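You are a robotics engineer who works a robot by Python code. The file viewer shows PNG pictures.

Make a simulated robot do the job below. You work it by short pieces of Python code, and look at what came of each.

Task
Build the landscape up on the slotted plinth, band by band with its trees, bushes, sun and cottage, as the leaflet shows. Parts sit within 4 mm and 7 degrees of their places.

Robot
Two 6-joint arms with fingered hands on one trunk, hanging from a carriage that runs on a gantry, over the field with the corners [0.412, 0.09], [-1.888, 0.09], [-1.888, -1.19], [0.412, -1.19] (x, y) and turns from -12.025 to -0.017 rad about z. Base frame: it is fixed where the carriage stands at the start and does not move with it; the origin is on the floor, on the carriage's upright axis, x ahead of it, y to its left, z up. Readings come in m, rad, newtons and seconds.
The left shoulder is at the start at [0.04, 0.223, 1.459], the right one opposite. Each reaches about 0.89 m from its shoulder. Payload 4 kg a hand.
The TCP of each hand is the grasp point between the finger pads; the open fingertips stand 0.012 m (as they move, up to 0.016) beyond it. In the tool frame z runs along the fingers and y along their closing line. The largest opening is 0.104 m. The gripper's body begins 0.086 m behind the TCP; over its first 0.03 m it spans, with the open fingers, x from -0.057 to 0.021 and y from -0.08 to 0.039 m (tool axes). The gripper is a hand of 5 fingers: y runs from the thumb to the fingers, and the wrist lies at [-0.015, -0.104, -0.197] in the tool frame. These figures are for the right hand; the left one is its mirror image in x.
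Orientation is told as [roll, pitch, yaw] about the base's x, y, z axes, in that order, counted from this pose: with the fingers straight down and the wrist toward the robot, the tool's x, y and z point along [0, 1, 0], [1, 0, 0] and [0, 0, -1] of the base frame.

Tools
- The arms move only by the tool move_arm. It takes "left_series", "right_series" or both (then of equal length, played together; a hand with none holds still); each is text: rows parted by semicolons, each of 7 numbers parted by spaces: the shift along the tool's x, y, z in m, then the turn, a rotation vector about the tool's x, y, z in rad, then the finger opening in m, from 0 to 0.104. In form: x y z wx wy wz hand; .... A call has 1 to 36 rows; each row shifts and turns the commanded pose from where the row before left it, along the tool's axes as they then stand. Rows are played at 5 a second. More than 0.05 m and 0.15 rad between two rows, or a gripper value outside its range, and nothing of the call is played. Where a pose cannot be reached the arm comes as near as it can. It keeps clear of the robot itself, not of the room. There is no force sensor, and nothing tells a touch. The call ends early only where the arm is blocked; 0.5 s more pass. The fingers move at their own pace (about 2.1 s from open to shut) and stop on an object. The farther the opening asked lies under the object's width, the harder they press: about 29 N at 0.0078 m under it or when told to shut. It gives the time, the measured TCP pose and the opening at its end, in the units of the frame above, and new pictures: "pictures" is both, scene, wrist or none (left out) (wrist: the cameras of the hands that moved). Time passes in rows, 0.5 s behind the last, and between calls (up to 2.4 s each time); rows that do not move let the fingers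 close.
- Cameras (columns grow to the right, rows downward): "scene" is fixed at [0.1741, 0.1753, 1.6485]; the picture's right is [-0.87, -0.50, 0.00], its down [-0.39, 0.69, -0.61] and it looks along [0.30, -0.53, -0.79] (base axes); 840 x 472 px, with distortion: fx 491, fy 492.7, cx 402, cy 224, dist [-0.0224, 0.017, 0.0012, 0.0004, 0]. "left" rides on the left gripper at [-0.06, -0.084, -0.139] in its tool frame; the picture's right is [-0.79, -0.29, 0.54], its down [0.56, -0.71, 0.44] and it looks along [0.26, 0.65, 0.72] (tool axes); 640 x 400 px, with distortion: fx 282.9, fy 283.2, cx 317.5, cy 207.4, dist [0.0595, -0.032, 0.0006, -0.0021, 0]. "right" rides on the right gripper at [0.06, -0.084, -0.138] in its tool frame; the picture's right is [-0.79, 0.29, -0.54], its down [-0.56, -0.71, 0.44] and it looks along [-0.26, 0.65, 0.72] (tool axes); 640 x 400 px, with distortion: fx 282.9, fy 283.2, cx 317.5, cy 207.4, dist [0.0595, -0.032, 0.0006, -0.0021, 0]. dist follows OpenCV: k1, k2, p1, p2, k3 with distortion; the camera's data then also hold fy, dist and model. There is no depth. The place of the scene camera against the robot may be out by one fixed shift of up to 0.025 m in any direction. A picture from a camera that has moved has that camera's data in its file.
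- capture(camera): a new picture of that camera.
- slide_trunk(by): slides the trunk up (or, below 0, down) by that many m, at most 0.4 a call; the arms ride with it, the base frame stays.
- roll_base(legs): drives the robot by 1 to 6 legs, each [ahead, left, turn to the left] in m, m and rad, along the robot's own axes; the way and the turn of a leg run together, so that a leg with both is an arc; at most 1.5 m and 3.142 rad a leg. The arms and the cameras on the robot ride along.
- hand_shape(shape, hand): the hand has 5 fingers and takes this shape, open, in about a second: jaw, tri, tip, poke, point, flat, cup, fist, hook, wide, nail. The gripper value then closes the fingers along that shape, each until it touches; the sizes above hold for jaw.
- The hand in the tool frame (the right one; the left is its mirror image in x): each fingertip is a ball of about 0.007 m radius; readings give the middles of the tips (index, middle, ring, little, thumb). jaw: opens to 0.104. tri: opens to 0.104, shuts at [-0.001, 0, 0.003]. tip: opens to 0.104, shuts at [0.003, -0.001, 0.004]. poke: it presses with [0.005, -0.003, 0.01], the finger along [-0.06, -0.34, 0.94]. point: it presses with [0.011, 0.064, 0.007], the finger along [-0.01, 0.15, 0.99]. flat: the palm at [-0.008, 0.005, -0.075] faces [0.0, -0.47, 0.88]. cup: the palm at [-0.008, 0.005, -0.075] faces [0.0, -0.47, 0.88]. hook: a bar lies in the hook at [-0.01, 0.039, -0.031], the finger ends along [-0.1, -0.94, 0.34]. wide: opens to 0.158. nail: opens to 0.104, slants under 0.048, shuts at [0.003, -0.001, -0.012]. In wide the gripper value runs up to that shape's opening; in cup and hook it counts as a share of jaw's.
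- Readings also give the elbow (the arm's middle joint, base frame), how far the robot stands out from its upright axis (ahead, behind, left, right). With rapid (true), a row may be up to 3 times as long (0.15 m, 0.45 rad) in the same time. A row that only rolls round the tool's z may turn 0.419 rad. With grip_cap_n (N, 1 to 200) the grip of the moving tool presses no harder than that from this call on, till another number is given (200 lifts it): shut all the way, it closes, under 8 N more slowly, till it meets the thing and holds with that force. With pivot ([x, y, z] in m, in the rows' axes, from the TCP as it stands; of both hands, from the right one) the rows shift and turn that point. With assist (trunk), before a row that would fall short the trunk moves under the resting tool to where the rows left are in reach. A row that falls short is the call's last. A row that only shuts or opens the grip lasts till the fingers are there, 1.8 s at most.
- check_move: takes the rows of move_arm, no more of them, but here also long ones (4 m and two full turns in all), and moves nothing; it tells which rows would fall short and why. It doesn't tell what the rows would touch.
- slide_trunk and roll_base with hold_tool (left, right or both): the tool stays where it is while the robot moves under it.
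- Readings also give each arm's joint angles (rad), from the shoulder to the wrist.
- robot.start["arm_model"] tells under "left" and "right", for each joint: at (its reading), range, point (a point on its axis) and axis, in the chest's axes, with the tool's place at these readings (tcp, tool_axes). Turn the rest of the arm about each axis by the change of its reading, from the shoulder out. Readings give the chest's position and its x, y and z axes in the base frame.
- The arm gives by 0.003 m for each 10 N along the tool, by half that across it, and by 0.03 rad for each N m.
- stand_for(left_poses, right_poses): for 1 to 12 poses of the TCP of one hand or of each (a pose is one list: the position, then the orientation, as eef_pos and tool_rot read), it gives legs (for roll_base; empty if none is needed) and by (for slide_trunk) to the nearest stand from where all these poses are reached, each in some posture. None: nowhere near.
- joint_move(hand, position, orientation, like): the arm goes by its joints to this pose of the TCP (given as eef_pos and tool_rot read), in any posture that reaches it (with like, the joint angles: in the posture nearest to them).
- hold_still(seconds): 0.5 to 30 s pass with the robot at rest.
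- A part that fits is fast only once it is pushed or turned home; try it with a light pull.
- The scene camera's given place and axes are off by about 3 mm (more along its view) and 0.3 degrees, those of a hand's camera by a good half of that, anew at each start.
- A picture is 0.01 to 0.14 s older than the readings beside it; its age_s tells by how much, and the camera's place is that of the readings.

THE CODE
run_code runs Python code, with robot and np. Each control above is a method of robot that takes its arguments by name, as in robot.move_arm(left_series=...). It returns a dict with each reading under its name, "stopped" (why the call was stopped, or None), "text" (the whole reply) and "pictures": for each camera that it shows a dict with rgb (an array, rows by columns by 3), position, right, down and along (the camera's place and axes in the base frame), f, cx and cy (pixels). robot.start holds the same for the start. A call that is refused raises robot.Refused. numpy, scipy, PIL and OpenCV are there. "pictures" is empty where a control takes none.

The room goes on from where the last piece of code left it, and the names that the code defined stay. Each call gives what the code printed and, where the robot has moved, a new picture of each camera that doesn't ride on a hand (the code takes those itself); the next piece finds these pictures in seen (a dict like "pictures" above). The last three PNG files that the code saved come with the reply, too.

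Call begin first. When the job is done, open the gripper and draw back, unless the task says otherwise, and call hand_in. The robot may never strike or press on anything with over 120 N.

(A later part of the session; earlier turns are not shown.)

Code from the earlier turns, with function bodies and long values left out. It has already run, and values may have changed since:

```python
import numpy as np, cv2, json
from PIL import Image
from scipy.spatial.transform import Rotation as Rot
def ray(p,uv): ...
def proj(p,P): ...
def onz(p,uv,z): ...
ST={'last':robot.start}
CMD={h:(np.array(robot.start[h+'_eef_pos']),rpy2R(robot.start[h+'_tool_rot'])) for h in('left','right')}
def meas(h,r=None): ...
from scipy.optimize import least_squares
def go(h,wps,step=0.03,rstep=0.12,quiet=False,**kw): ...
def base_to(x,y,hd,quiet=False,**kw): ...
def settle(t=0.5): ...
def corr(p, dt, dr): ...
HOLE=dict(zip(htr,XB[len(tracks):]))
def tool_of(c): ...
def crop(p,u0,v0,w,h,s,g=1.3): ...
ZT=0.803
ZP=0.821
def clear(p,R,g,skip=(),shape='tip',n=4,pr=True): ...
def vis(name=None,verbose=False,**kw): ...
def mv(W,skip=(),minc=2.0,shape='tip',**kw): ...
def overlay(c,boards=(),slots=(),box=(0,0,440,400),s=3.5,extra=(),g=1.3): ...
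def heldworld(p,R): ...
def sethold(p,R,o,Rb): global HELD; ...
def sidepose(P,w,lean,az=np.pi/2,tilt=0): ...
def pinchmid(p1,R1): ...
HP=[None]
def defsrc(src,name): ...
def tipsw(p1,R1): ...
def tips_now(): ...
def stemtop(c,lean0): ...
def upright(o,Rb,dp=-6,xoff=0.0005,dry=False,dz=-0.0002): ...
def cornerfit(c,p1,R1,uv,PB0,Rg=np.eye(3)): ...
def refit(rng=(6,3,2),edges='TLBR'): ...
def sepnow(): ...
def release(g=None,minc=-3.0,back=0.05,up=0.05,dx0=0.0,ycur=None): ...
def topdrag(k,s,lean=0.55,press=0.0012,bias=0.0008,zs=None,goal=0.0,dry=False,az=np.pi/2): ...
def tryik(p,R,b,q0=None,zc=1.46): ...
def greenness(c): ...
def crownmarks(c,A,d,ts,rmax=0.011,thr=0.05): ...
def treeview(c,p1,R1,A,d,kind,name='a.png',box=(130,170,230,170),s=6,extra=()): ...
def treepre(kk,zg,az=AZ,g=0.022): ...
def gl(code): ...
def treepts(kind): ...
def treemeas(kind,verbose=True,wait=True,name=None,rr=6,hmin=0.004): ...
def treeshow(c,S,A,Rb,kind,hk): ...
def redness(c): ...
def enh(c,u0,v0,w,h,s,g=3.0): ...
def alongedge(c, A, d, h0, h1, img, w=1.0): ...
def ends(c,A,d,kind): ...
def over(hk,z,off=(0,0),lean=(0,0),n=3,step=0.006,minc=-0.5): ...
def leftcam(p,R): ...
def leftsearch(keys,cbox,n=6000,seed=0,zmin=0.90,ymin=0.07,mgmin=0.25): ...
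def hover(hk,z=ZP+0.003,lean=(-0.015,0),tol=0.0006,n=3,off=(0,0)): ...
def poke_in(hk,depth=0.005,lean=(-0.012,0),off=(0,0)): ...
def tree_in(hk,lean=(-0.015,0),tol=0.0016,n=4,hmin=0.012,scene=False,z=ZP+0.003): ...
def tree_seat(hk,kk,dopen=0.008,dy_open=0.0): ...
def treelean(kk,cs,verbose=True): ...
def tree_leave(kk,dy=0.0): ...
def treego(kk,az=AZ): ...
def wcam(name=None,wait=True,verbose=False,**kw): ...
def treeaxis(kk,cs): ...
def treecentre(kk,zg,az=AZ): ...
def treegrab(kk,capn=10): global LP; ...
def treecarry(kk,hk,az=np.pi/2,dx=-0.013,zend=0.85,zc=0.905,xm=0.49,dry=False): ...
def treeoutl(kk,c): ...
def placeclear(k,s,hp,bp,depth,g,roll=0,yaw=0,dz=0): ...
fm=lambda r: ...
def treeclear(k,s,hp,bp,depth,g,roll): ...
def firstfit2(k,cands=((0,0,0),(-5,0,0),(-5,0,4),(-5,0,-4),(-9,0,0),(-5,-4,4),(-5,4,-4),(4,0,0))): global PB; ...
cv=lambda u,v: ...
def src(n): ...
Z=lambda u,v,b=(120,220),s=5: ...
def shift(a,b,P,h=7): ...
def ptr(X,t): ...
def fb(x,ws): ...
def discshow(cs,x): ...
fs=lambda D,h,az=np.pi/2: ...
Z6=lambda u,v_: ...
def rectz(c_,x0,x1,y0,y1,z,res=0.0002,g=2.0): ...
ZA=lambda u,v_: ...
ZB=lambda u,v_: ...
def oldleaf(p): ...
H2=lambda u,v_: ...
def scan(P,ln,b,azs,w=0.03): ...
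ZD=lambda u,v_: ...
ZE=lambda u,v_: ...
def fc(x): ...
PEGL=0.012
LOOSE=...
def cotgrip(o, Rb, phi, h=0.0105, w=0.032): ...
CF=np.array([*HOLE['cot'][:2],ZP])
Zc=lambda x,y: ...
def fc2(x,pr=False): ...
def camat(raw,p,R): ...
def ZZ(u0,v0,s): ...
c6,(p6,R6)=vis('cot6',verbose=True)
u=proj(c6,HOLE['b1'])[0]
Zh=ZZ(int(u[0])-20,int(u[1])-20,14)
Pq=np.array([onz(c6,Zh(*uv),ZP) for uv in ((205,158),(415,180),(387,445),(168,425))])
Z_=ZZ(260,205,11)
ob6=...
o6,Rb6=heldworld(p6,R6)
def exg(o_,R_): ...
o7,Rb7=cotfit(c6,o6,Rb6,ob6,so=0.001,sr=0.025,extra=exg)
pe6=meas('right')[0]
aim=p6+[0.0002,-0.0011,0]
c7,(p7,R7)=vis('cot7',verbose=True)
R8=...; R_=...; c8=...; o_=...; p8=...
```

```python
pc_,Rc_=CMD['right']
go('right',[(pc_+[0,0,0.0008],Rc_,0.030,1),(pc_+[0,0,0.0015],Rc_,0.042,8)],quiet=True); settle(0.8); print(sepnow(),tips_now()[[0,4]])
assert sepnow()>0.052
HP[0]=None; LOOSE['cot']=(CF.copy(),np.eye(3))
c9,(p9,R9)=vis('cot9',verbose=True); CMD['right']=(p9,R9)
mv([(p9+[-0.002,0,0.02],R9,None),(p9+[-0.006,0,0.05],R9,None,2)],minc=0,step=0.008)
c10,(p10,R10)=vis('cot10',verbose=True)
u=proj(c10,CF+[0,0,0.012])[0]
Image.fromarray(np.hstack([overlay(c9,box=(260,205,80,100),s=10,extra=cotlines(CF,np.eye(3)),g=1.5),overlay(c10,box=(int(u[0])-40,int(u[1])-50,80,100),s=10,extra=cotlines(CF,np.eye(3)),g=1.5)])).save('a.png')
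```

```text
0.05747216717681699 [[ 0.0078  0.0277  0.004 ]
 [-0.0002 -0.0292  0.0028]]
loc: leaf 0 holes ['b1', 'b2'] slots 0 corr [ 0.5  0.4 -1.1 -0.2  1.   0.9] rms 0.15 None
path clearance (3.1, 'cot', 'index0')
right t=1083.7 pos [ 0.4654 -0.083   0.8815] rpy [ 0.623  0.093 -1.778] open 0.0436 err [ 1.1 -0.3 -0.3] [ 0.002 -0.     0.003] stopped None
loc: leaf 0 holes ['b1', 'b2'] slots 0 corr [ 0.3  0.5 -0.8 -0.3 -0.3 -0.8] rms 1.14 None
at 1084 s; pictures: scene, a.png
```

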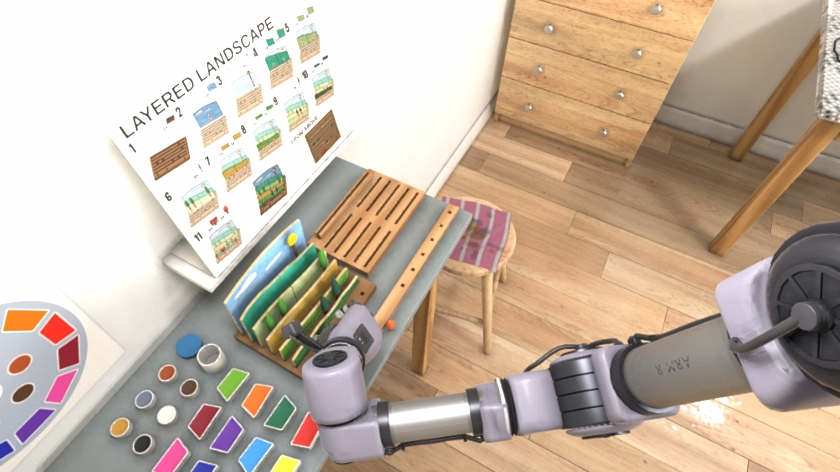

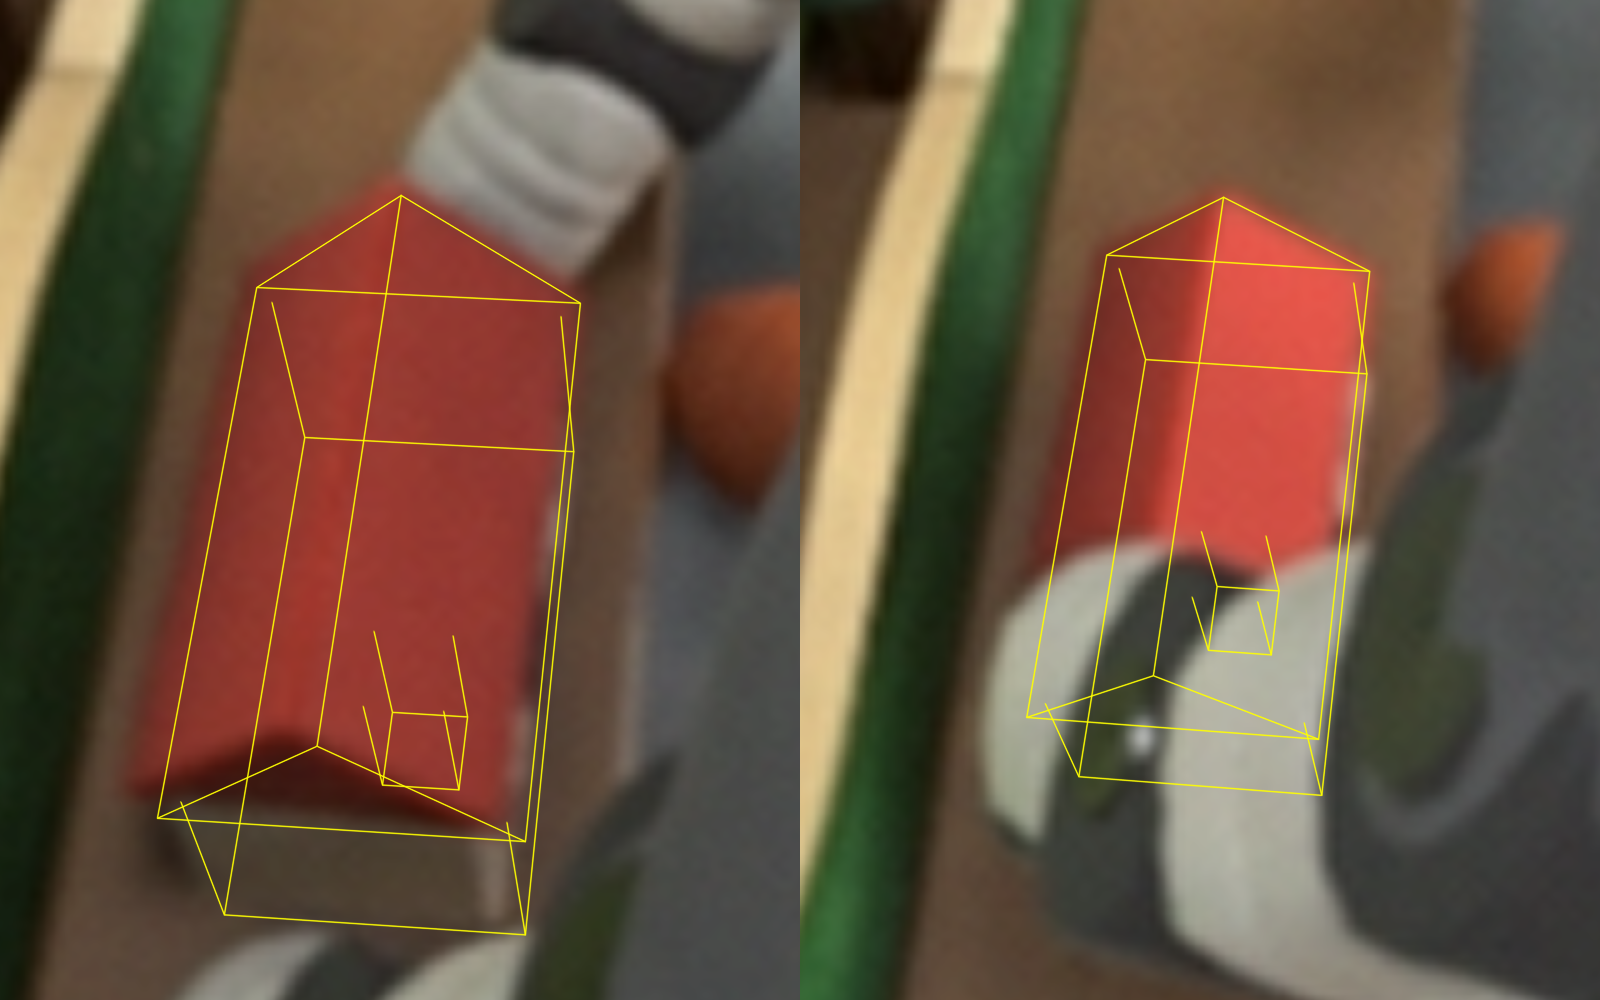

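```python
D2R=np.pi/180
poses={'b2pick':sidepose((0.3966,-0.1629,0.824),0.015,35*D2R),'b1place':sidepose((0.4769,-0.0265,0.83),0.015,35*D2R),'b1pick':sidepose((0.4515,-0.1083,0.811),0.015,15*D2R,az=82*D2R),
 'down':sidepose((0.507,-0.29,0.83),0.015,50*D2R,az=0),'repick':sidepose((0.507,-0.29,0.83),0.015,-20*D2R,az=0),'b2place':sidepose((0.4769,-0.1923,0.83),0.015,35*D2R)}
qn=np.array(ST['last']['right_joint angles']); q0=qn.copy(); q0[6]=0
for b,zc in (((-0.1665,0.0762,0.65),1.403),((-0.062,0.068,0.353),1.46),((-0.062,0.068,0.353),1.40),((-0.12,0.07,0.35),1.40),((0,0.07,0.35),1.46)):
    print(b,zc)
    for n,(p,R) in poses.items(): print('  ',n,tryik(p,R,b,q0,zc))
for n,(p,R) in poses.items(): print(n); clear(p,R,0.021,skip=('bush2',) if n=='b2pick' else ('bush1','bush2'))
```

```text
(-0.1665, 0.0762, 0.65) 1.403
   b2pick (array([-0.63,  0.7 ,  0.  ,  1.36, -0.21,  0.34,  0.11]), np.float64(0.0), 0.53)
   b1place (array([-0.24,  0.57,  0.  ,  1.54,  0.99, -0.35, -1.19]), np.float64(0.0), 0.91)
   b1pick (array([-0.31,  0.76,  0.  ,  1.48,  1.25, -0.49, -0.99]), np.float64(0.0), 0.84)
   down (array([ 0.03,  0.48,  0.  ,  0.82, -0.89, -0.99,  1.17]), np.float64(0.0), 0.79)
   repick (array([-0.36,  0.92,  0.  ,  1.15,  0.98, -0.32,  0.75]), np.float64(0.0), 0.79)
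   b2place (array([-0.41,  0.98,  0.  ,  1.22,  2.59, -0.42, -2.42]), np.float64(0.0), 0.27)
(-0.062, 0.068, 0.353) 1.46
   b2pick (array([-0.42,  0.52,  0.  ,  1.59,  1.57, -0.42, -1.97]), np.float64(0.0), 0.73)
   b1place (array([-0.11,  0.17,  0.  ,  1.48,  0.95, -0.57, -1.67]), np.float64(0.0), 0.57)
   b1pick (array([-0.12,  0.34,  0.  ,  1.44,  0.96, -0.74, -1.26]), np.float64(0.0), 0.74)
   down (array([ 0.13,  0.2 ,  0.  ,  0.69, -1.37, -0.91,  1.3 ]), np.float64(0.0), 0.6)
   repick (array([-0.11,  0.58,  0.  ,  1.2 ,  0.7 , -0.5 ,  0.49]), np.float64(0.0), 0.98)
   b2place (array([-0.2 ,  0.58,  0.  ,  1.36,  1.69, -0.55, -2.05]), np.float64(0.0), 0.95)
(-0.062, 0.068, 0.353) 1.4
   b2pick (array([-0.54,  0.6 ,  0.  ,  1.83,  1.28, -0.37, -1.58]), np.float64(0.0), 0.61)
   b1place (array([-0.17,  0.19,  0.  ,  1.7 ,  0.77, -0.67, -1.43]), np.float64(0.0), 0.59)
   b1pick (array([-0.19,  0.4 ,  0.  ,  1.68,  0.87, -0.82, -1.05]), np.float64(0.0), 0.8)
   down (array([ 0.02,  0.21,  0.  ,  1.05, -1.17, -0.99,  1.01]), np.float64(0.0), 0.61)
   repick (array([-0.24,  0.69,  0.  ,  1.45,  0.62, -0.59,  0.73]), np.float64(0.0), 0.92)
   b2place (array([-0.33,  0.69,  0.  ,  1.63,  1.51, -0.47, -1.71]), np.float64(0.0), 0.83)
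(-0.12, 0.07, 0.35) 1.4
   b2pick (array([-0.36,  0.6 ,  0.  ,  1.7 ,  1.33, -0.47, -1.62]), np.float64(0.0), 0.79)
   b1place (array([-0.  ,  0.22,  0.  ,  1.53,  0.85, -0.69, -1.48]), np.float64(0.0), 0.62)
   b1pick (array([-0.01,  0.4 ,  0.  ,  1.49,  0.92, -0.87, -1.14]), np.float64(0.0), 0.8)
   down (array([ 0.22,  0.23,  0.  ,  0.79, -1.22, -0.92,  1.06]), np.float64(0.0), 0.63)
   repick (array([ 0.01,  0.64,  0.  ,  1.23,  0.71, -0.65,  0.52]), np.float64(0.0), 1.04)
   b2place (array([-0.11,  0.65,  0.  ,  1.43,  1.52, -0.6 , -1.78]), np.float64(0.0), 1.04)
(0, 0.07, 0.35) 1.46
   b2pick (array([-0.58,  0.53,  0.  ,  1.7 ,  1.67, -0.34, -2.08]), np.float64(0.0), 0.57)
   b1place (array([-0.28,  0.14,  0.  ,  1.63,  0.91, -0.54, -1.66]), np.float64(0.0), 0.54)
   b1pick (array([-0.3 ,  0.33,  0.  ,  1.61,  0.91, -0.69, -1.22]), np.float64(0.0), 0.73)
   down (array([-0.07,  0.17,  0.  ,  0.93, -1.33, -0.96,  1.25]), np.float64(0.0), 0.58)
   repick (array([-0.33,  0.6 ,  0.  ,  1.38,  0.57, -0.43,  0.68]), np.float64(0.0), 0.82)
   b2place (array([-0.39,  0.61,  0.  ,  1.52,  1.75, -0.44, -2.07]), np.float64(0.0), 0.76)
b2pick
[(4.6, 'strip', 'thumb0'), (11.0, 'table', 'thumb0'), (49.3, 'bush1', 'index0'), (58.7, 'plinth', 'index0')]
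b1place
[(-1.0, 'plinth', 'thumb0'), (2.4, 'cot', 'thumb0'), (12.4, 'dgL', 'index0'), (17.0, 'table', 'thumb0')]
b1pick
[(-1.3, 'table', 'thumb0'), (-0.5, 'cot', 'middle1'), (-0.5, 'strip', 'thumb0'), (1.0, 'plinth', 'index0')]
down
[(0.0, 'rack', 'thumb0'), (16.7, 'table', 'thumb0'), (20.7, 'yelR', 'palm10'), (23.2, 'strip', 'cam0')]
repick
[(1.3, 'rack', 'index0'), (19.0, 'table', 'thumb0'), (44.8, 'strip', 'thumb0'), (57.6, 'plinth', 'thumb0')]
b2place
[(-1.0, 'plinth', 'thumb0'), (12.2, 'dgR', 'index0'), (17.0, 'table', 'thumb0'), (21.7, 'd1', 'ring1')]
at 1084 s; pictures: none, as the robot has not moved
```

```python
Rz0=sidepose((0,0,0),0.015,0,az=0)[1]; Rzm=sidepose((0,0,0),0.015,-0.1,az=-0.9)[1]
mv([((0.43,-0.07,0.93),None,None),((0.41,-0.04,0.96),Rzm,0.026),((0.39,-0.0,0.97),Rz0,None)],minc=5,step=0.03)
r=base_to(-0.12,0.07,0.35)
print(r['right_joint angles'],r['left_eef_pos'],r['chest position'],CMD['right'][0])
```

```text
path clearance (28.9, 'cot', 'index0')
right t=1088.4 pos [ 0.391  -0.0013  0.9696] rpy [ 0.012 -0.032 -0.284] open 0.0266 err [ 1.  -1.3 -0.4] [ 0.003 -0.004  0.003] stopped None
base [-0.1212  0.0708  0.354 ] right [0.3908, -0.1643, 0.9699] [0.014, -0.032, -0.58]
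[-0.141, 0.19, 0.0, 2.039, -0.361, -1.497, 0.958] [-0.0192, 0.3766, 0.8589] [-0.1212, 0.0708, 1.4016] [ 0.3933 -0.1634  0.9699]
at 1090 s; pictures: scene
```

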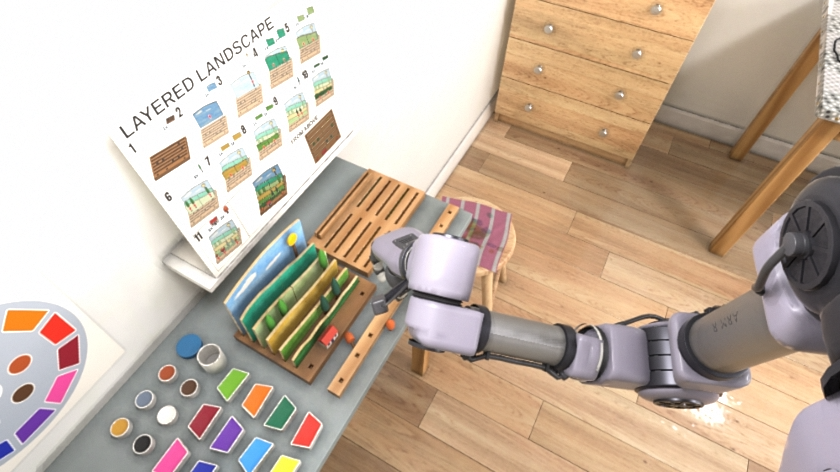

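```python
B2=np.array([0.3966,-0.1629,0.824])
mv([sidepose(B2+[0,0,0.045],0.015,0,az=0)+(None,2)],minc=5,step=0.025)
cA=wcam('bA',verbose=True); u=proj(cA,B2)[0]; print(u,cA['position'],tool_of(cA)[0]-meas('right')[0])
mv([sidepose(B2+[0,0,0.05],0.015,0.2,az=0.8)+(None,),sidepose(B2+[-0.008,0,0.032],0.015,35*D2R)+(None,2)],minc=5,step=0.025)
cB=wcam('bB',verbose=True); u2=proj(cB,B2)[0]; print(u2,cB['position'],tool_of(cB)[0]-meas('right')[0],ST['last']['right_joint angles'])
bxA=(int(u[0])-40,int(u[1])-40,80,80); bxB=(int(u2[0])-40,int(u2[1])-40,80,80); print(bxA,bxB)
Image.fromarray(np.hstack([crop(cA,*bxA,11),crop(cB,*bxB,11)])).save('a.png')
Image.fromarray(np.vstack([crop(cA,0,0,640,400,1.6),crop(cB,0,0,640,400,1.6)])).save('b.png')
```

```text
path clearance (30.2, 'bush2', 'thumb0')
right t=1091.6 pos [ 0.3969 -0.1675  0.8717] rpy [ 0.006 -0.029 -0.288] open 0.0266 err [ 0.8 -1.3 -0.6] [-0.002  0.001 -0.001] stopped None
loc: leaf 0 holes ['b1'] slots 0 corr [-0.4  0.3 -0.2 -0.2 -0.3 -0.2] rms 0.02 None
  (few marks and no near fix)
[268.5251 285.6297] [ 0.3292 -0.0882  1.0068] [ 0.0004  0.0005 -0.0006]
path clearance (18.5, 'bush2', 'thumb0')
right t=1095.5 pos [ 0.3898 -0.1647  0.8605] rpy [-0.586 -0.187  1.345] open 0.0266 err [ 0.4 -1.3 -0. ] [ 0.004 -0.    -0.004] stopped None
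loc: no marks
  (few marks and no near fix)
[263.2123 274.3241] [ 0.2465 -0.2317  0.926 ] [-0.0013  0.0011 -0.0004] [-0.452, 0.667, 0.0, 1.826, 1.22, -0.414, -1.424]
(228, 245, 80, 80) (223, 234, 80, 80)
at 1096 s; pictures: scene, a.png, b.png
```

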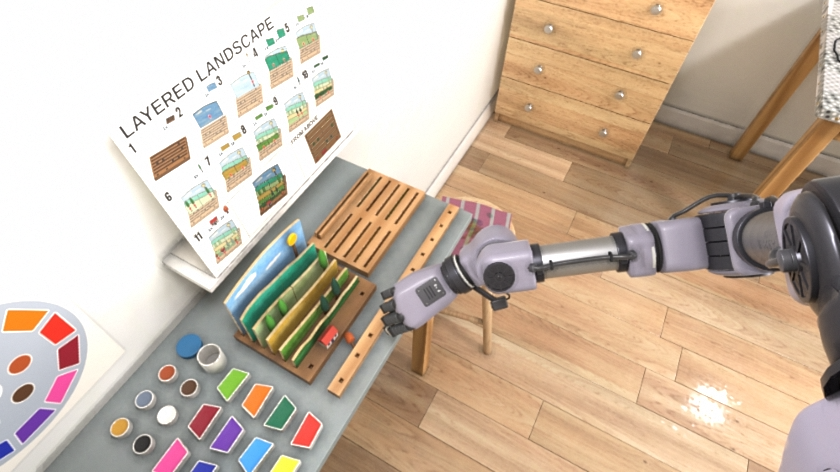

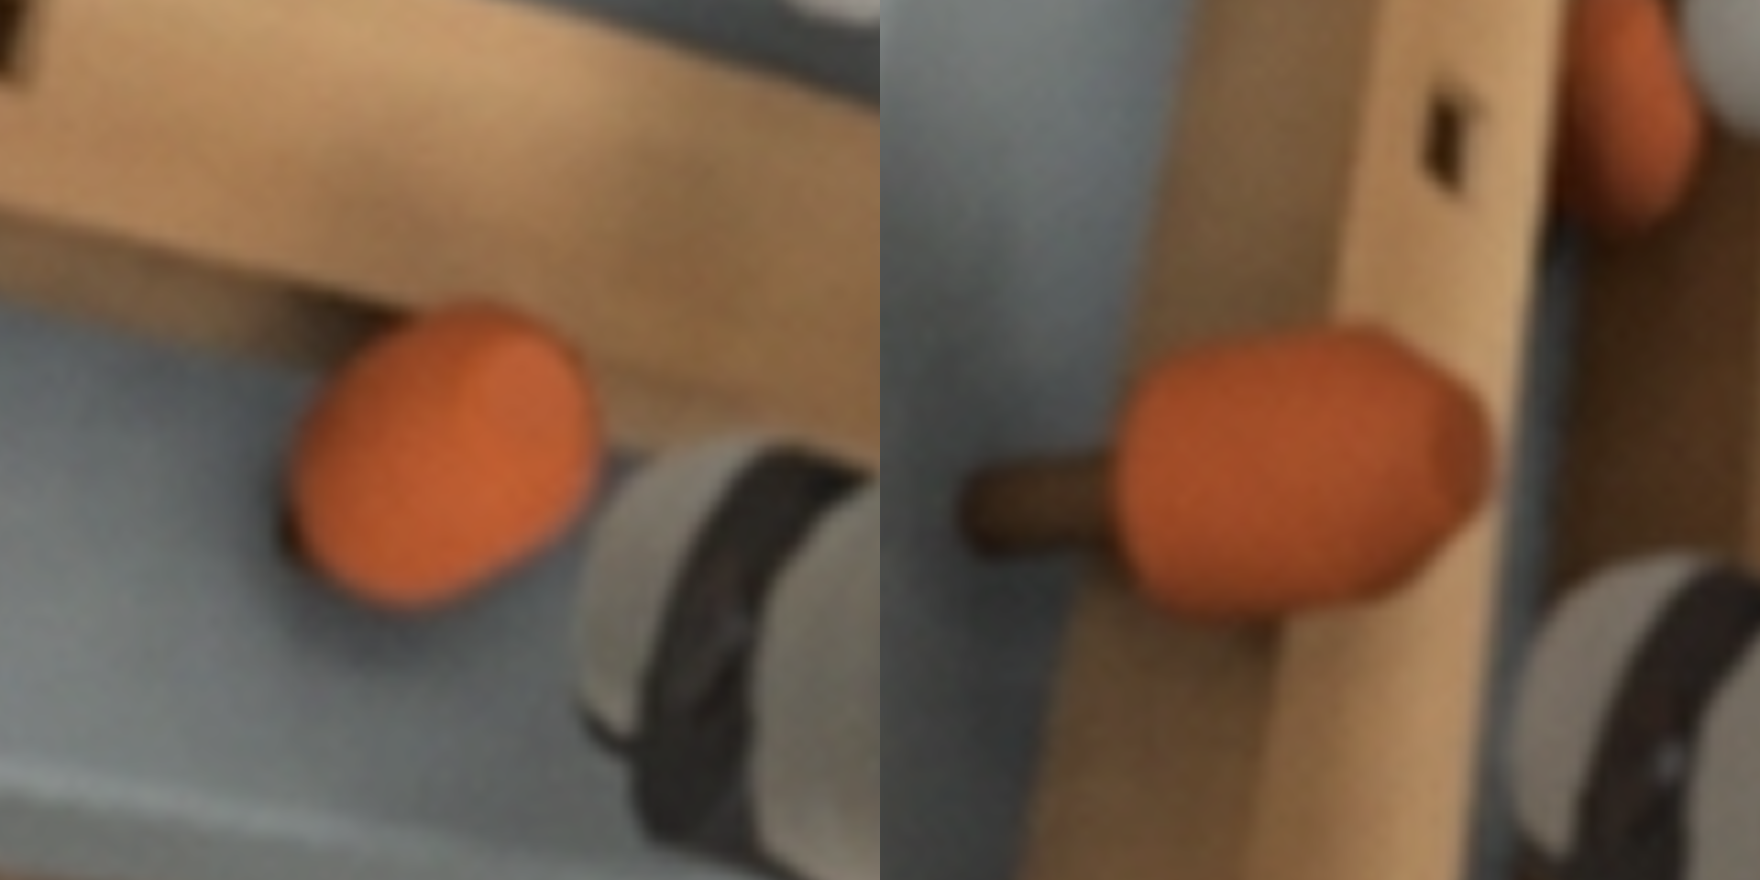

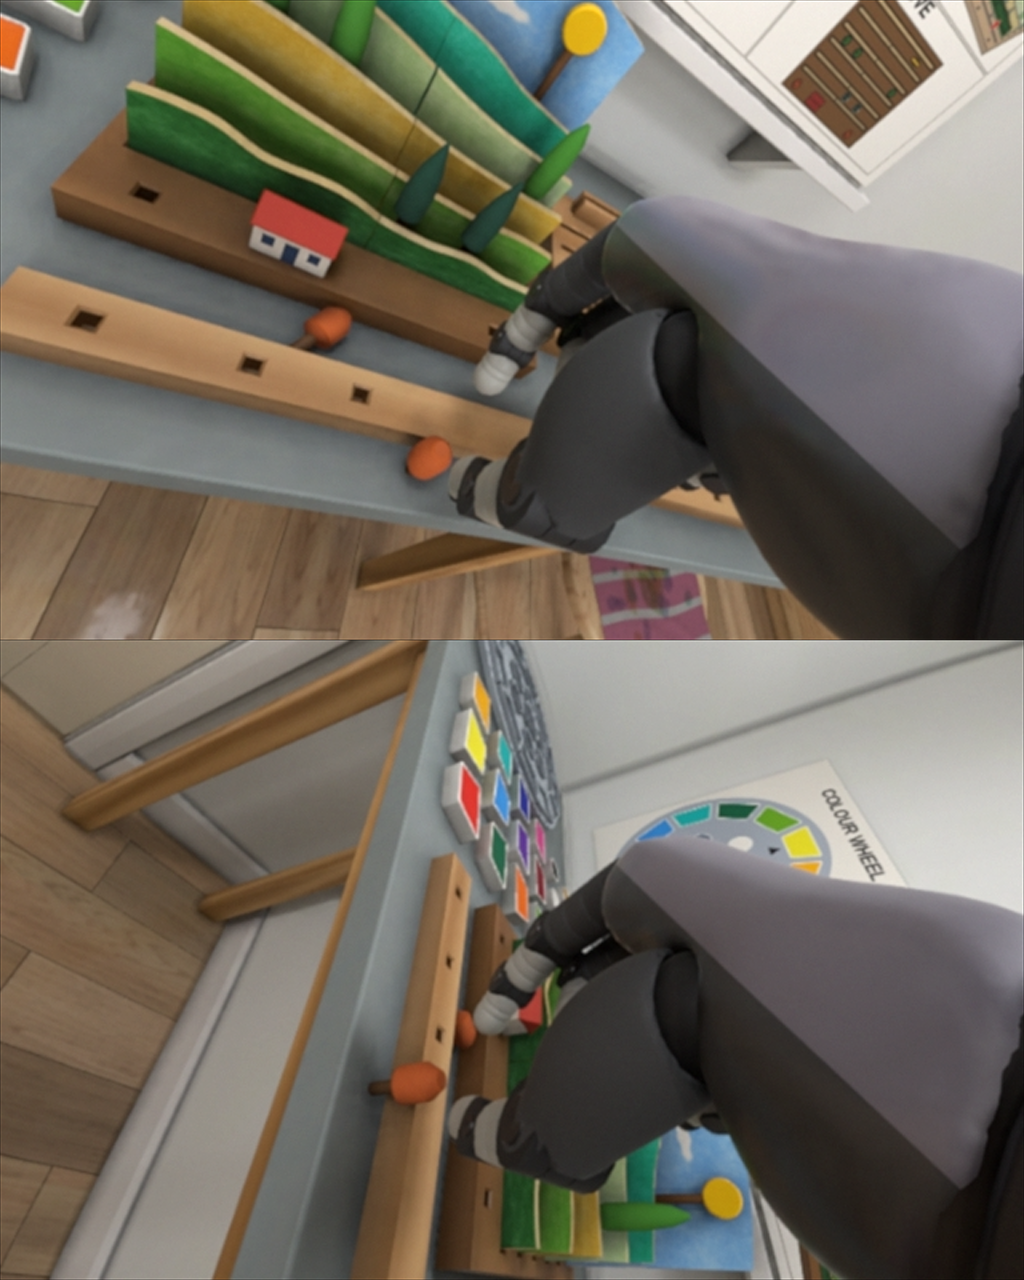

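```python
BP=dict(h=np.array([0.012,0.0145,0.025,0.030]),r=np.array([0.005,0.0075,0.008,0.0045]),rs=0.0025)
defsrc('''def lathehull(c_,o,d,h,r,n=48):
    a=nv(np.cross(d,[0.3,0.9,0.1])); b=np.cross(d,a); t=np.linspace(0,2*np.pi,n,endpoint=False); ring=np.outer(np.cos(t),a)+np.outer(np.sin(t),b)
    U=proj(c_,np.concatenate([o+d*hi+ri*ring for hi,ri in zip(h,r)]))
    from scipy.spatial import ConvexHull
    H=ConvexHull(U); return U[H.vertices],H.equations''','lathehull')
defsrc('''def bushparts(c_,o,d,bp=None):
    bp=BP if bp is None else bp
    return [lathehull(c_,o,d,bp['h'],bp['r']),lathehull(c_,o,d,[0,bp['h'][0]],[bp['rs']]*2)]''','bushparts')
defsrc('''def bushedges(c_,o,d,rng=3.0,mask=None,stem=True,zmin=None):
    im=cv2.GaussianBlur(c_['rgb'].astype('f4'),(0,0),0.5); parts=bushparts(c_,o,d); out=[]
    for j,(Hh,E) in enumerate(parts):
        if j==1 and not stem: continue
        Hc=np.vstack([Hh,Hh[:1]]); s=np.r_[0,np.cumsum(np.linalg.norm(np.diff(Hc,axis=0),axis=1))]
        for si in np.arange(0,s[-1],1.5):
            u=np.array([np.interp(si,s,Hc[:,0]),np.interp(si,s,Hc[:,1])]); n_=E[np.argmax(E[:,:2]@u+E[:,2]),:2]
            E2=parts[1-j][1]
            if (E2[:,:2]@u+E2[:,2]).max()<(2.0 if j==1 else 1.0): continue
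            if mask is not None and mask(u,j): continue
            ts=np.arange(-rng-3,rng+3.01,0.2); L=u+ts[:,None]*n_
            S=np.stack([map_coordinates(im[...,q],[L[:,1],L[:,0]],order=1,mode='nearest') for q in range(3)],1)
            G=np.linalg.norm(S[10:]-S[:-10],axis=1); tg=ts[5:-5]; G=G*(np.abs(tg)<=rng); i=int(np.argmax(G))+5
            if i-10<0 or i+10>=len(ts): continue
            a,b=S[i-10],S[i+10]; dv=a-b
            if np.linalg.norm(dv)<(22 if j==0 else 14): continue
            red=(a[0]-a[1])/(a[0]+a[1]+4)
            if j==0 and (red<0.25 or (b[0]-b[1])/(b[0]+b[1]+4)>red-0.04): continue
            if j==1 and (a.sum()>b.sum() or red<0.1): continue
            fr=np.clip((S[i-10:i+11]-b)@dv/(dv@dv),0,1); t=ts[i-10]-0.1+fr.sum()*0.2
            out.append((j,u+n_*t))
    return out''','bushedges')
defsrc('''def bushres(c_,ed,o,d,bp=None):
    parts=bushparts(c_,o,d,bp); return np.array([(parts[j][1][:,:2]@u+parts[j][1][:,2]).max() for j,u in ed])''','bushres')
defsrc('''def bushshow(c_,o,d,ed=(),w=80,s=10,extra=(),g=1.5):
    u=proj(c_,o+d*0.015)[0]; bx=(int(u[0])-w//2,int(u[1])-w//2,w,w); im=overlay(c_,box=bx,s=s,extra=extra,g=g)
    f=lambda U:((np.array(U)-bx[:2]+0.5)*s-0.5)
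    for Hh,E in bushparts(c_,o,d): cv2.polylines(im,[np.round(f(Hh)).astype('i4')],True,(0,255,255),1,cv2.LINE_AA)
    for j,u in ed: cv2.circle(im,tuple(np.round(f(u)).astype(int).tolist()),2,(0,255,0) if j==0 else (255,0,255),-1)
    return im''','bushshow')
ez=np.array([0,0,1.]); oB=np.array([0.3966,-0.1629,ZT])
mA=lambda u,j: j==1 or (u[0]>228+560/11 and u[1]>245+440/11)
for it in range(3):
    eA=bushedges(cA,oB,ez,mask=mA); eB=bushedges(cB,oB,ez)
    def f(x):
        bp=dict(h=x[2:6],r=x[6:10],rs=x[10]); o=np.r_[x[:2],ZT]
        return np.r_[bushres(corr(cA,x[11:14],np.zeros(3)),eA,o,ez,bp)/0.3,bushres(corr(cB,x[14:17],np.zeros(3)),eB,o,ez,bp)/0.3,x[11:]/0.0004,(x[2:6]-[0.012,0.0145,0.025,0.030])/0.003,(x[6:10]-[0.005,0.0075,0.008,0.0045])/0.002]
    s_=least_squares(f,np.r_[oB[:2],BP['h'],BP['r'],BP['rs'],np.zeros(6)],x_scale=1e-3,loss='soft_l1',diff_step=None); x=s_.x
    oB=np.r_[x[:2],ZT]; BP=dict(h=x[2:6].copy(),r=x[6:10].copy(),rs=x[10]); print(np.round(x*1000,1),len(eA),len(eB),np.sqrt((s_.fun**2).mean()))
Image.fromarray(np.hstack([bushshow(corr(cA,x[11:14],np.zeros(3)),oB,ez,eA),bushshow(corr(cB,x[14:17],np.zeros(3)),oB,ez,eB)])).save('a.png')
```

```text
[ 396.5 -163.8   12.2   14.6   25.9   31.     4.9    7.4    8.1    4.8    3.     1.4    0.3   -0.     1.6   -0.4    0.3] 45 60 1.4810894833659956
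[ 396.3 -164.    12.1   14.8   26.4   31.5    5.     7.4    8.1    4.8    3.     1.7    0.3   -0.1    1.9   -0.3    0.4] 43 65 1.3890793755672237
[ 396.2 -164.    12.1   15.    26.5   31.7    5.     7.4    8.     4.6    3.     1.8    0.3   -0.1    1.9   -0.3    0.4] 42 67 1.341230560714385
at 1096 s; pictures: a.png
```

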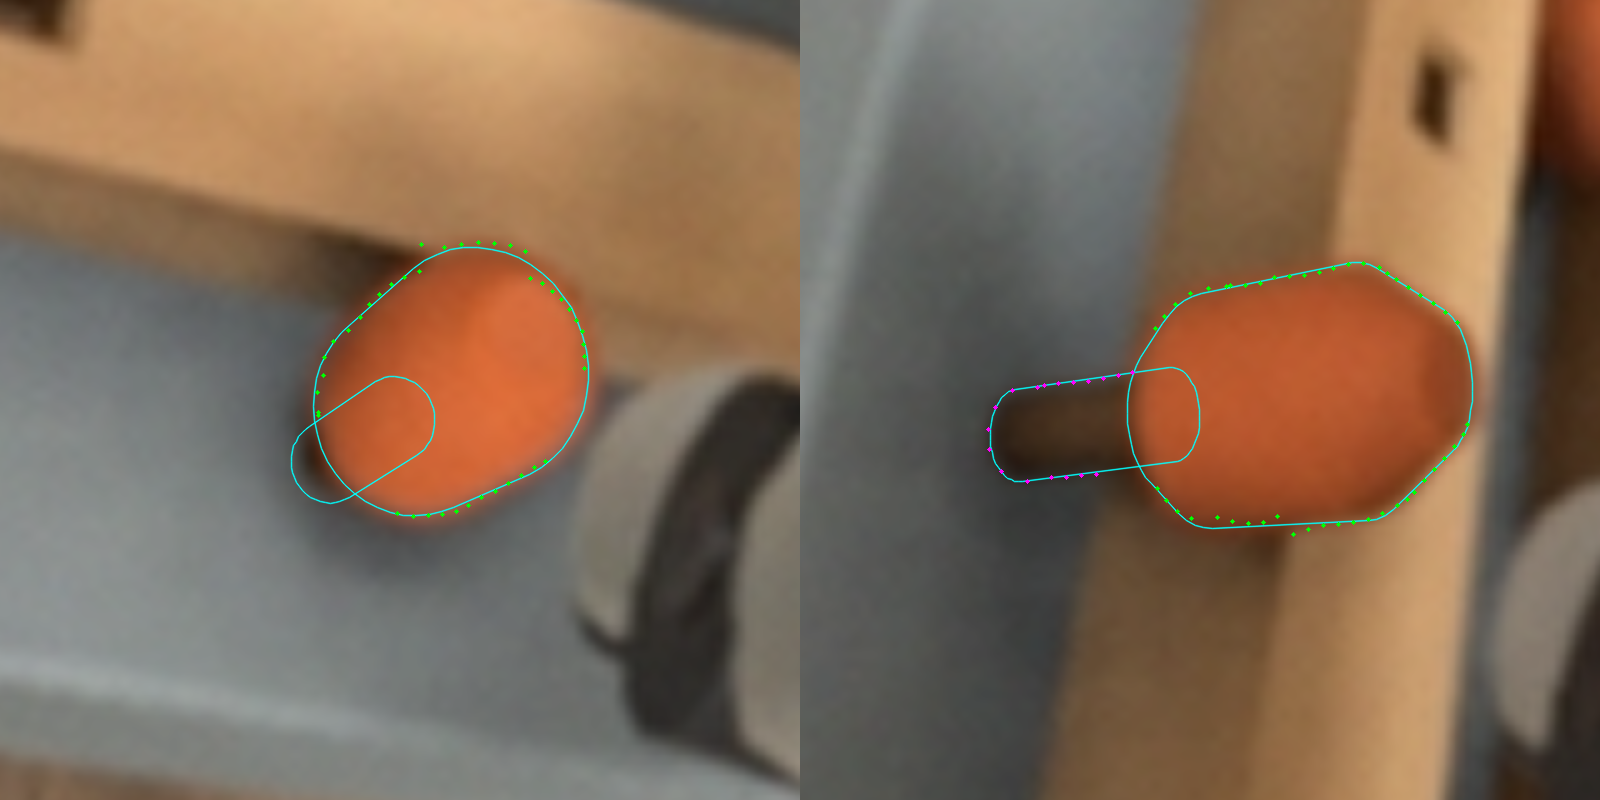

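```python
BP['rs']=0.0028
defsrc('''def bushfit(cs,o,d,so=(0.002,0.002,0.002),sd=1e-5,masks=None,sc=0.0005,it=3,rng=3.0,extra=None,verbose=True,stem=True):
    o0,d0=o.copy(),d.copy(); a=nv(np.cross(d,[0.3,0.9,0.1])); b=np.cross(d,a); n=len(cs); x=np.zeros(5+3*n); masks=masks or [None]*n
    def un(x):
        d_=nv(d0+a*x[3]+b*x[4]); return o0+d0*0.021+x[:3]-d_*0.021,d_,[corr(c_,x[5+3*i:8+3*i],np.zeros(3)) for i,c_ in enumerate(cs)]
    for q in range(it):
        o,d,cc=un(x); eds=[bushedges(c_,o,d,rng=rng if q==0 else 2.0,mask=m,stem=stem) for c_,m in zip(cc,masks)]
        def f(x):
            o,d,cc=un(x); r=[bushres(c_,e,o,d)/0.5 for c_,e in zip(cc,eds) if len(e)]
            return np.r_[np.concatenate(r),x[:3]/so,x[3:5]/sd,x[5:]/sc,extra(o,d) if extra else []]
        x=least_squares(f,x,x_scale=np.r_[[1e-3]*3,[max(sd,1e-4)]*2,[1e-3]*(3*n)],loss='soft_l1').x
    o,d,cc=un(x)
    if verbose: print('bushfit o',o,'d',d,'cam',np.round(x[5:]*1000,1),'n',[(sum(j==0 for j,_ in e),sum(j==1 for j,_ in e)) for e in eds],'rms',[round(float(np.sqrt((bushres(c_,e,o,d)**2).mean())),2) for c_,e in zip(cc,eds) if len(e)])
    return o,d,cc,eds''','bushfit')
oB,_,cc,eds=bushfit([cA,cB],oB-[0,0,0.0018],ez,masks=[mA,None])
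LOOSE['bush2']=(oB.copy(),ez)
CMD['right']=tool_of(cc[1])
LN2=35*D2R
mv([sidepose(oB+[-0.001,0,0.036],0.016,LN2)+(None,4)],minc=2,step=0.006)
cC=wcam('bC')
oC,_,cc2,eds2=bushfit([cA,cB,cC],oB,ez,masks=[mA,None,None])
pC,RC=tool_of(cc2[2]); print(tipsw(pC,RC)-oC)
Image.fromarray(bushshow(cc2[2],oC,ez,eds2[2],w=100,extra=[tipsw(pC,RC)])).save('a.png')
```

```text
bushfit o [ 0.3963 -0.1636  0.8011] d [0. 0. 1.] cam [ 0.5  0.8  0.1  0.2 -0.2  1.3] n [(44, 0), (59, 20)] rms [0.48, 0.36]
path clearance (7.0, 'bush2', 'index0')
right t=1097.7 pos [ 0.3948 -0.1659  0.8426] rpy [-0.59  -0.179  1.355] open 0.0266 err [-1.3 -1.8  1. ] [ 0.001 -0.002 -0.001] stopped None
  (few marks and no near fix)
bushfit o [ 0.3955 -0.1644  0.8016] d [0. 0. 1.] cam [ 1.3  1.6  0.   0.3 -0.1  0.4 -0.1 -0.2  0.5] n [(44, 0), (59, 20), (59, 18)] rms [0.48, 0.36, 0.49]
[[ 0.0003  0.019   0.0372]
 [-0.0038 -0.0209  0.035 ]]
at 1098 s; pictures: scene, a.png
```

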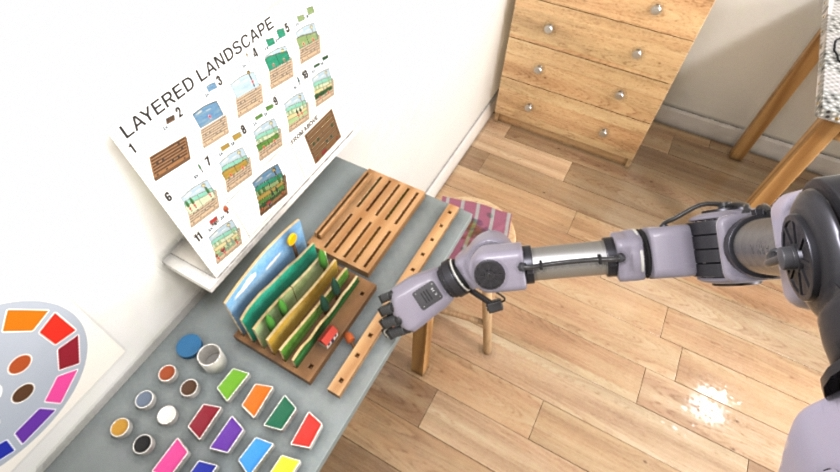

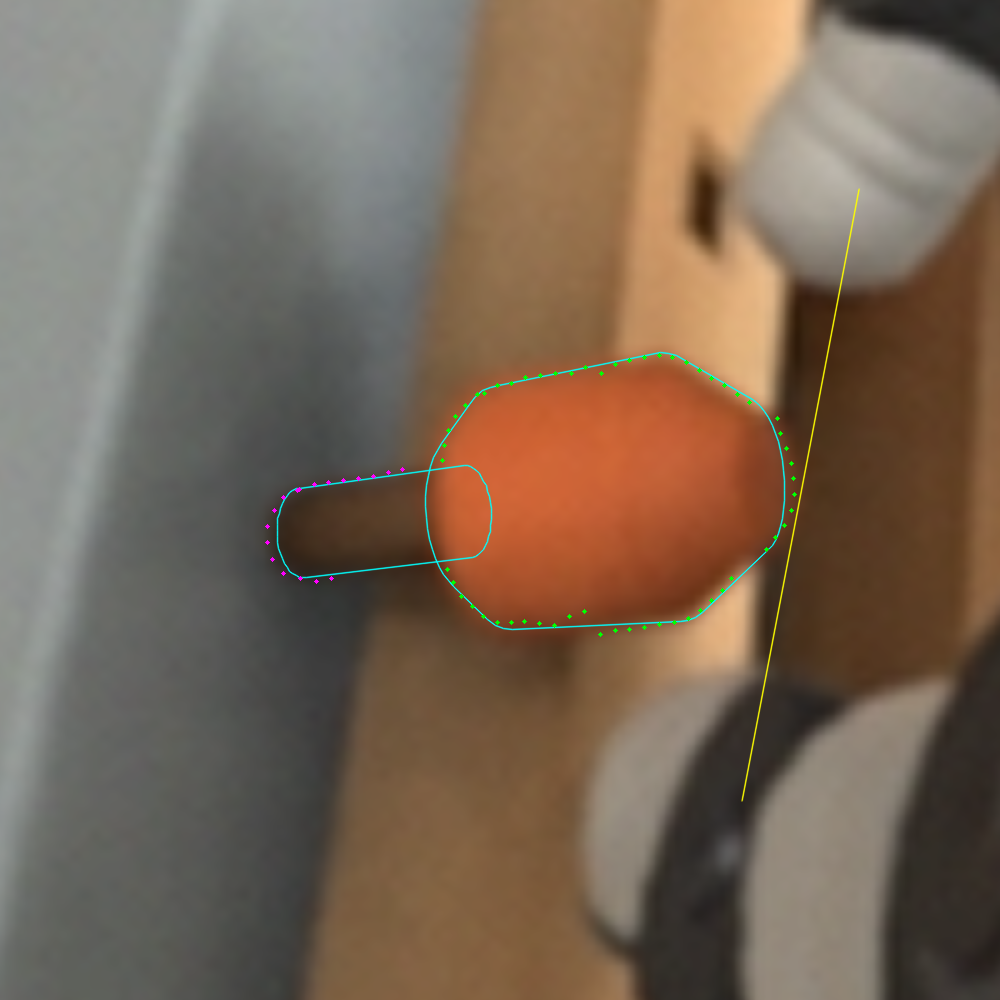

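```python
cs=[cA,cB,cC]; x=np.r_[oB,BP['h'],BP['r'],np.zeros(9)]
for it in range(2):
    BP=dict(h=x[3:7].copy(),r=x[7:11].copy(),rs=0.0028); cc=[corr(c_,x[11+3*i:14+3*i],np.zeros(3)) for i,c_ in enumerate(cs)]
    eds=[bushedges(c_,x[:3],ez,mask=m,rng=2.5) for c_,m in zip(cc,[mA,None,None])]
    def f(x):
        bp=dict(h=x[3:7],r=x[7:11],rs=0.0028)
        return np.r_[np.concatenate([bushres(corr(c_,x[11+3*i:14+3*i],np.zeros(3)),eds[i],x[:3],ez,bp)/0.6 for i,c_ in enumerate(cs)]),x[11:]/0.0004]
    x=least_squares(f,x,x_scale=1e-3,loss='soft_l1').x; print(np.round(x*1000,1))
BP=dict(h=x[3:7].copy(),r=x[7:11].copy(),rs=0.0028); oB=x[:3].copy(); cC2=corr(cC,x[17:20],np.zeros(3)); pC,RC=tool_of(cC2)
print(tipsw(pC,RC)-oB, pinchmid(pC,RC)-oB)
LOOSE['bush2']=(oB.copy(),ez); CMD['right']=(pC,RC)
HG=BP['h'][2]-0.004
pg,Rg=sidepose(oB+[0,0,HG],0.016,LN2)
mv([(pg+[0,0,0.008],Rg,None,3),(pg,Rg,None,4)],minc=1,step=0.003)
cD=wcam('bD'); oD,_,cc2,eds2=bushfit([cD],oB,ez,so=(0.001,0.001,0.0007),sc=1e-5)
pD,RD=tool_of(cD); print(tipsw(pD,RD)-oD,pinchmid(pD,RD)-oD,pD-pg)
Image.fromarray(bushshow(cD,oD,ez,eds2[0],w=100,extra=[tipsw(pD,RD)])).save('a.png')
```

```text
[ 397.4 -163.6  799.3   14.7   16.    27.2   33.6    7.     7.5    8.2    4.     0.3   -0.     0.1    0.1   -0.1    0.    -0.3   -0.1    0.1]
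[ 397.4 -163.5  799.2   14.7   16.3   27.3   33.8    6.9    7.5    8.2    3.8    0.3   -0.1    0.1    0.1   -0.1    0.    -0.3   -0.2    0. ]
[[-0.002   0.0178  0.0396]
 [-0.0061 -0.0221  0.0374]] [-0.0041 -0.0021  0.0385]
path clearance (3.1, 'strip', 'index0')
right t=1100.1 pos [ 0.3981 -0.1642  0.8278] rpy [-0.585 -0.173  1.353] open 0.0266 err [-0.1 -0.3  0.7] [-0.003  0.004 -0.002] stopped None
  (few marks and no near fix)
bushfit o [ 0.3972 -0.1632  0.7994] d [0. 0. 1.] cam [-0.  0.  0.] n [(44, 20)] rms [0.45]
[[ 0.0013  0.0184  0.024 ]
 [-0.0028 -0.0215  0.0221]] [-0.0008 -0.0016  0.023 ] [-0.001  -0.0005 -0.0001]
at 1101 s; pictures: scene, a.png
```

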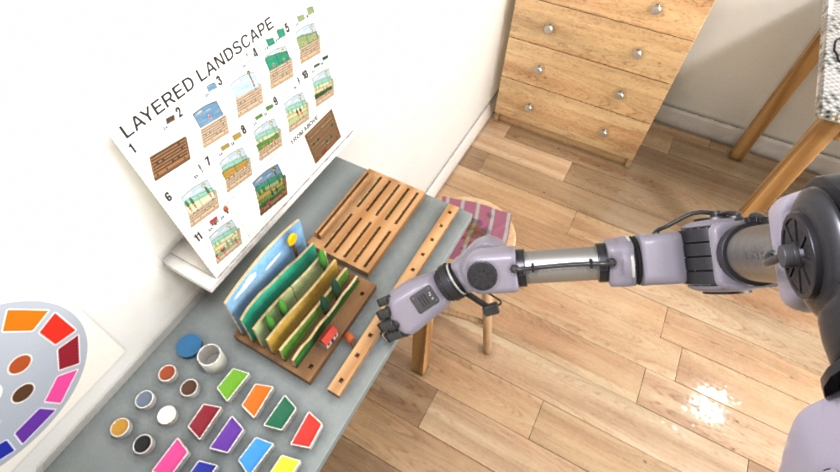

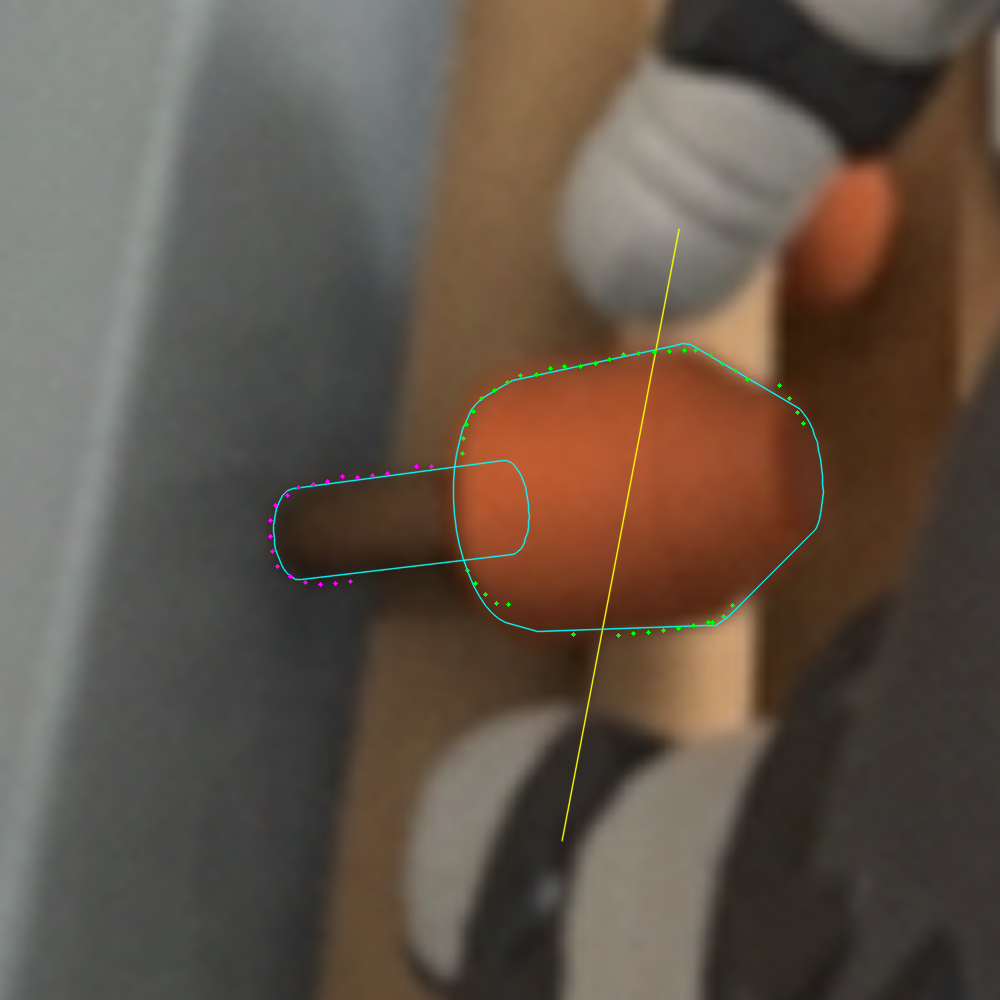

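```python
u=proj(cD,oD+ez*0.015)[0]; ZDd=ZZ(int(u[0])-50,int(u[1])-50,10)
top=[onz(cD,ZDd(*uv),0.817) for uv in ((655,20),(622,335),(585,680))]; print(np.array(top))
xf=np.mean([t[0] for t in top])
for uv in ((452,20),(415,300),(375,650),(322,980)):
    O_,v_=ray(cD,ZDd(*uv)); print(O_+v_*(xf-O_[0])/v_[0])
uA=proj(cA,oB+ez*0.015)[0]
ZA_=ZZ(228,245,11); print([onz(cA,ZA_(*uv),0.817) for uv in ((20,215),(300,283),(700,440))])
for uv in ((20,315),(200,358)):
    O_,v_=ray(cA,ZA_(*uv)); print(O_+v_*(0.4068-O_[0])/v_[0])
Image.fromarray(np.hstack([bushshow(cA,oB,ez,w=80,s=10),bushshow(cB,oB,ez,w=80,s=10)])).save('a.png')
```

```text
[[ 0.4049 -0.1235  0.817 ]
 [ 0.4044 -0.1485  0.817 ]
 [ 0.4039 -0.1718  0.817 ]]
[ 0.4044 -0.1206  0.8007]
[ 0.4044 -0.1435  0.8009]
[ 0.4044 -0.1682  0.8017]
[ 0.4044 -0.1882  0.8013]
[array([ 0.4075, -0.1348,  0.817 ]), array([ 0.4077, -0.1536,  0.817 ]), array([ 0.4041, -0.1839,  0.817 ])]
[ 0.4068 -0.14    0.8024]
[ 0.4068 -0.1525  0.8025]
at 1101 s; pictures: a.png
```

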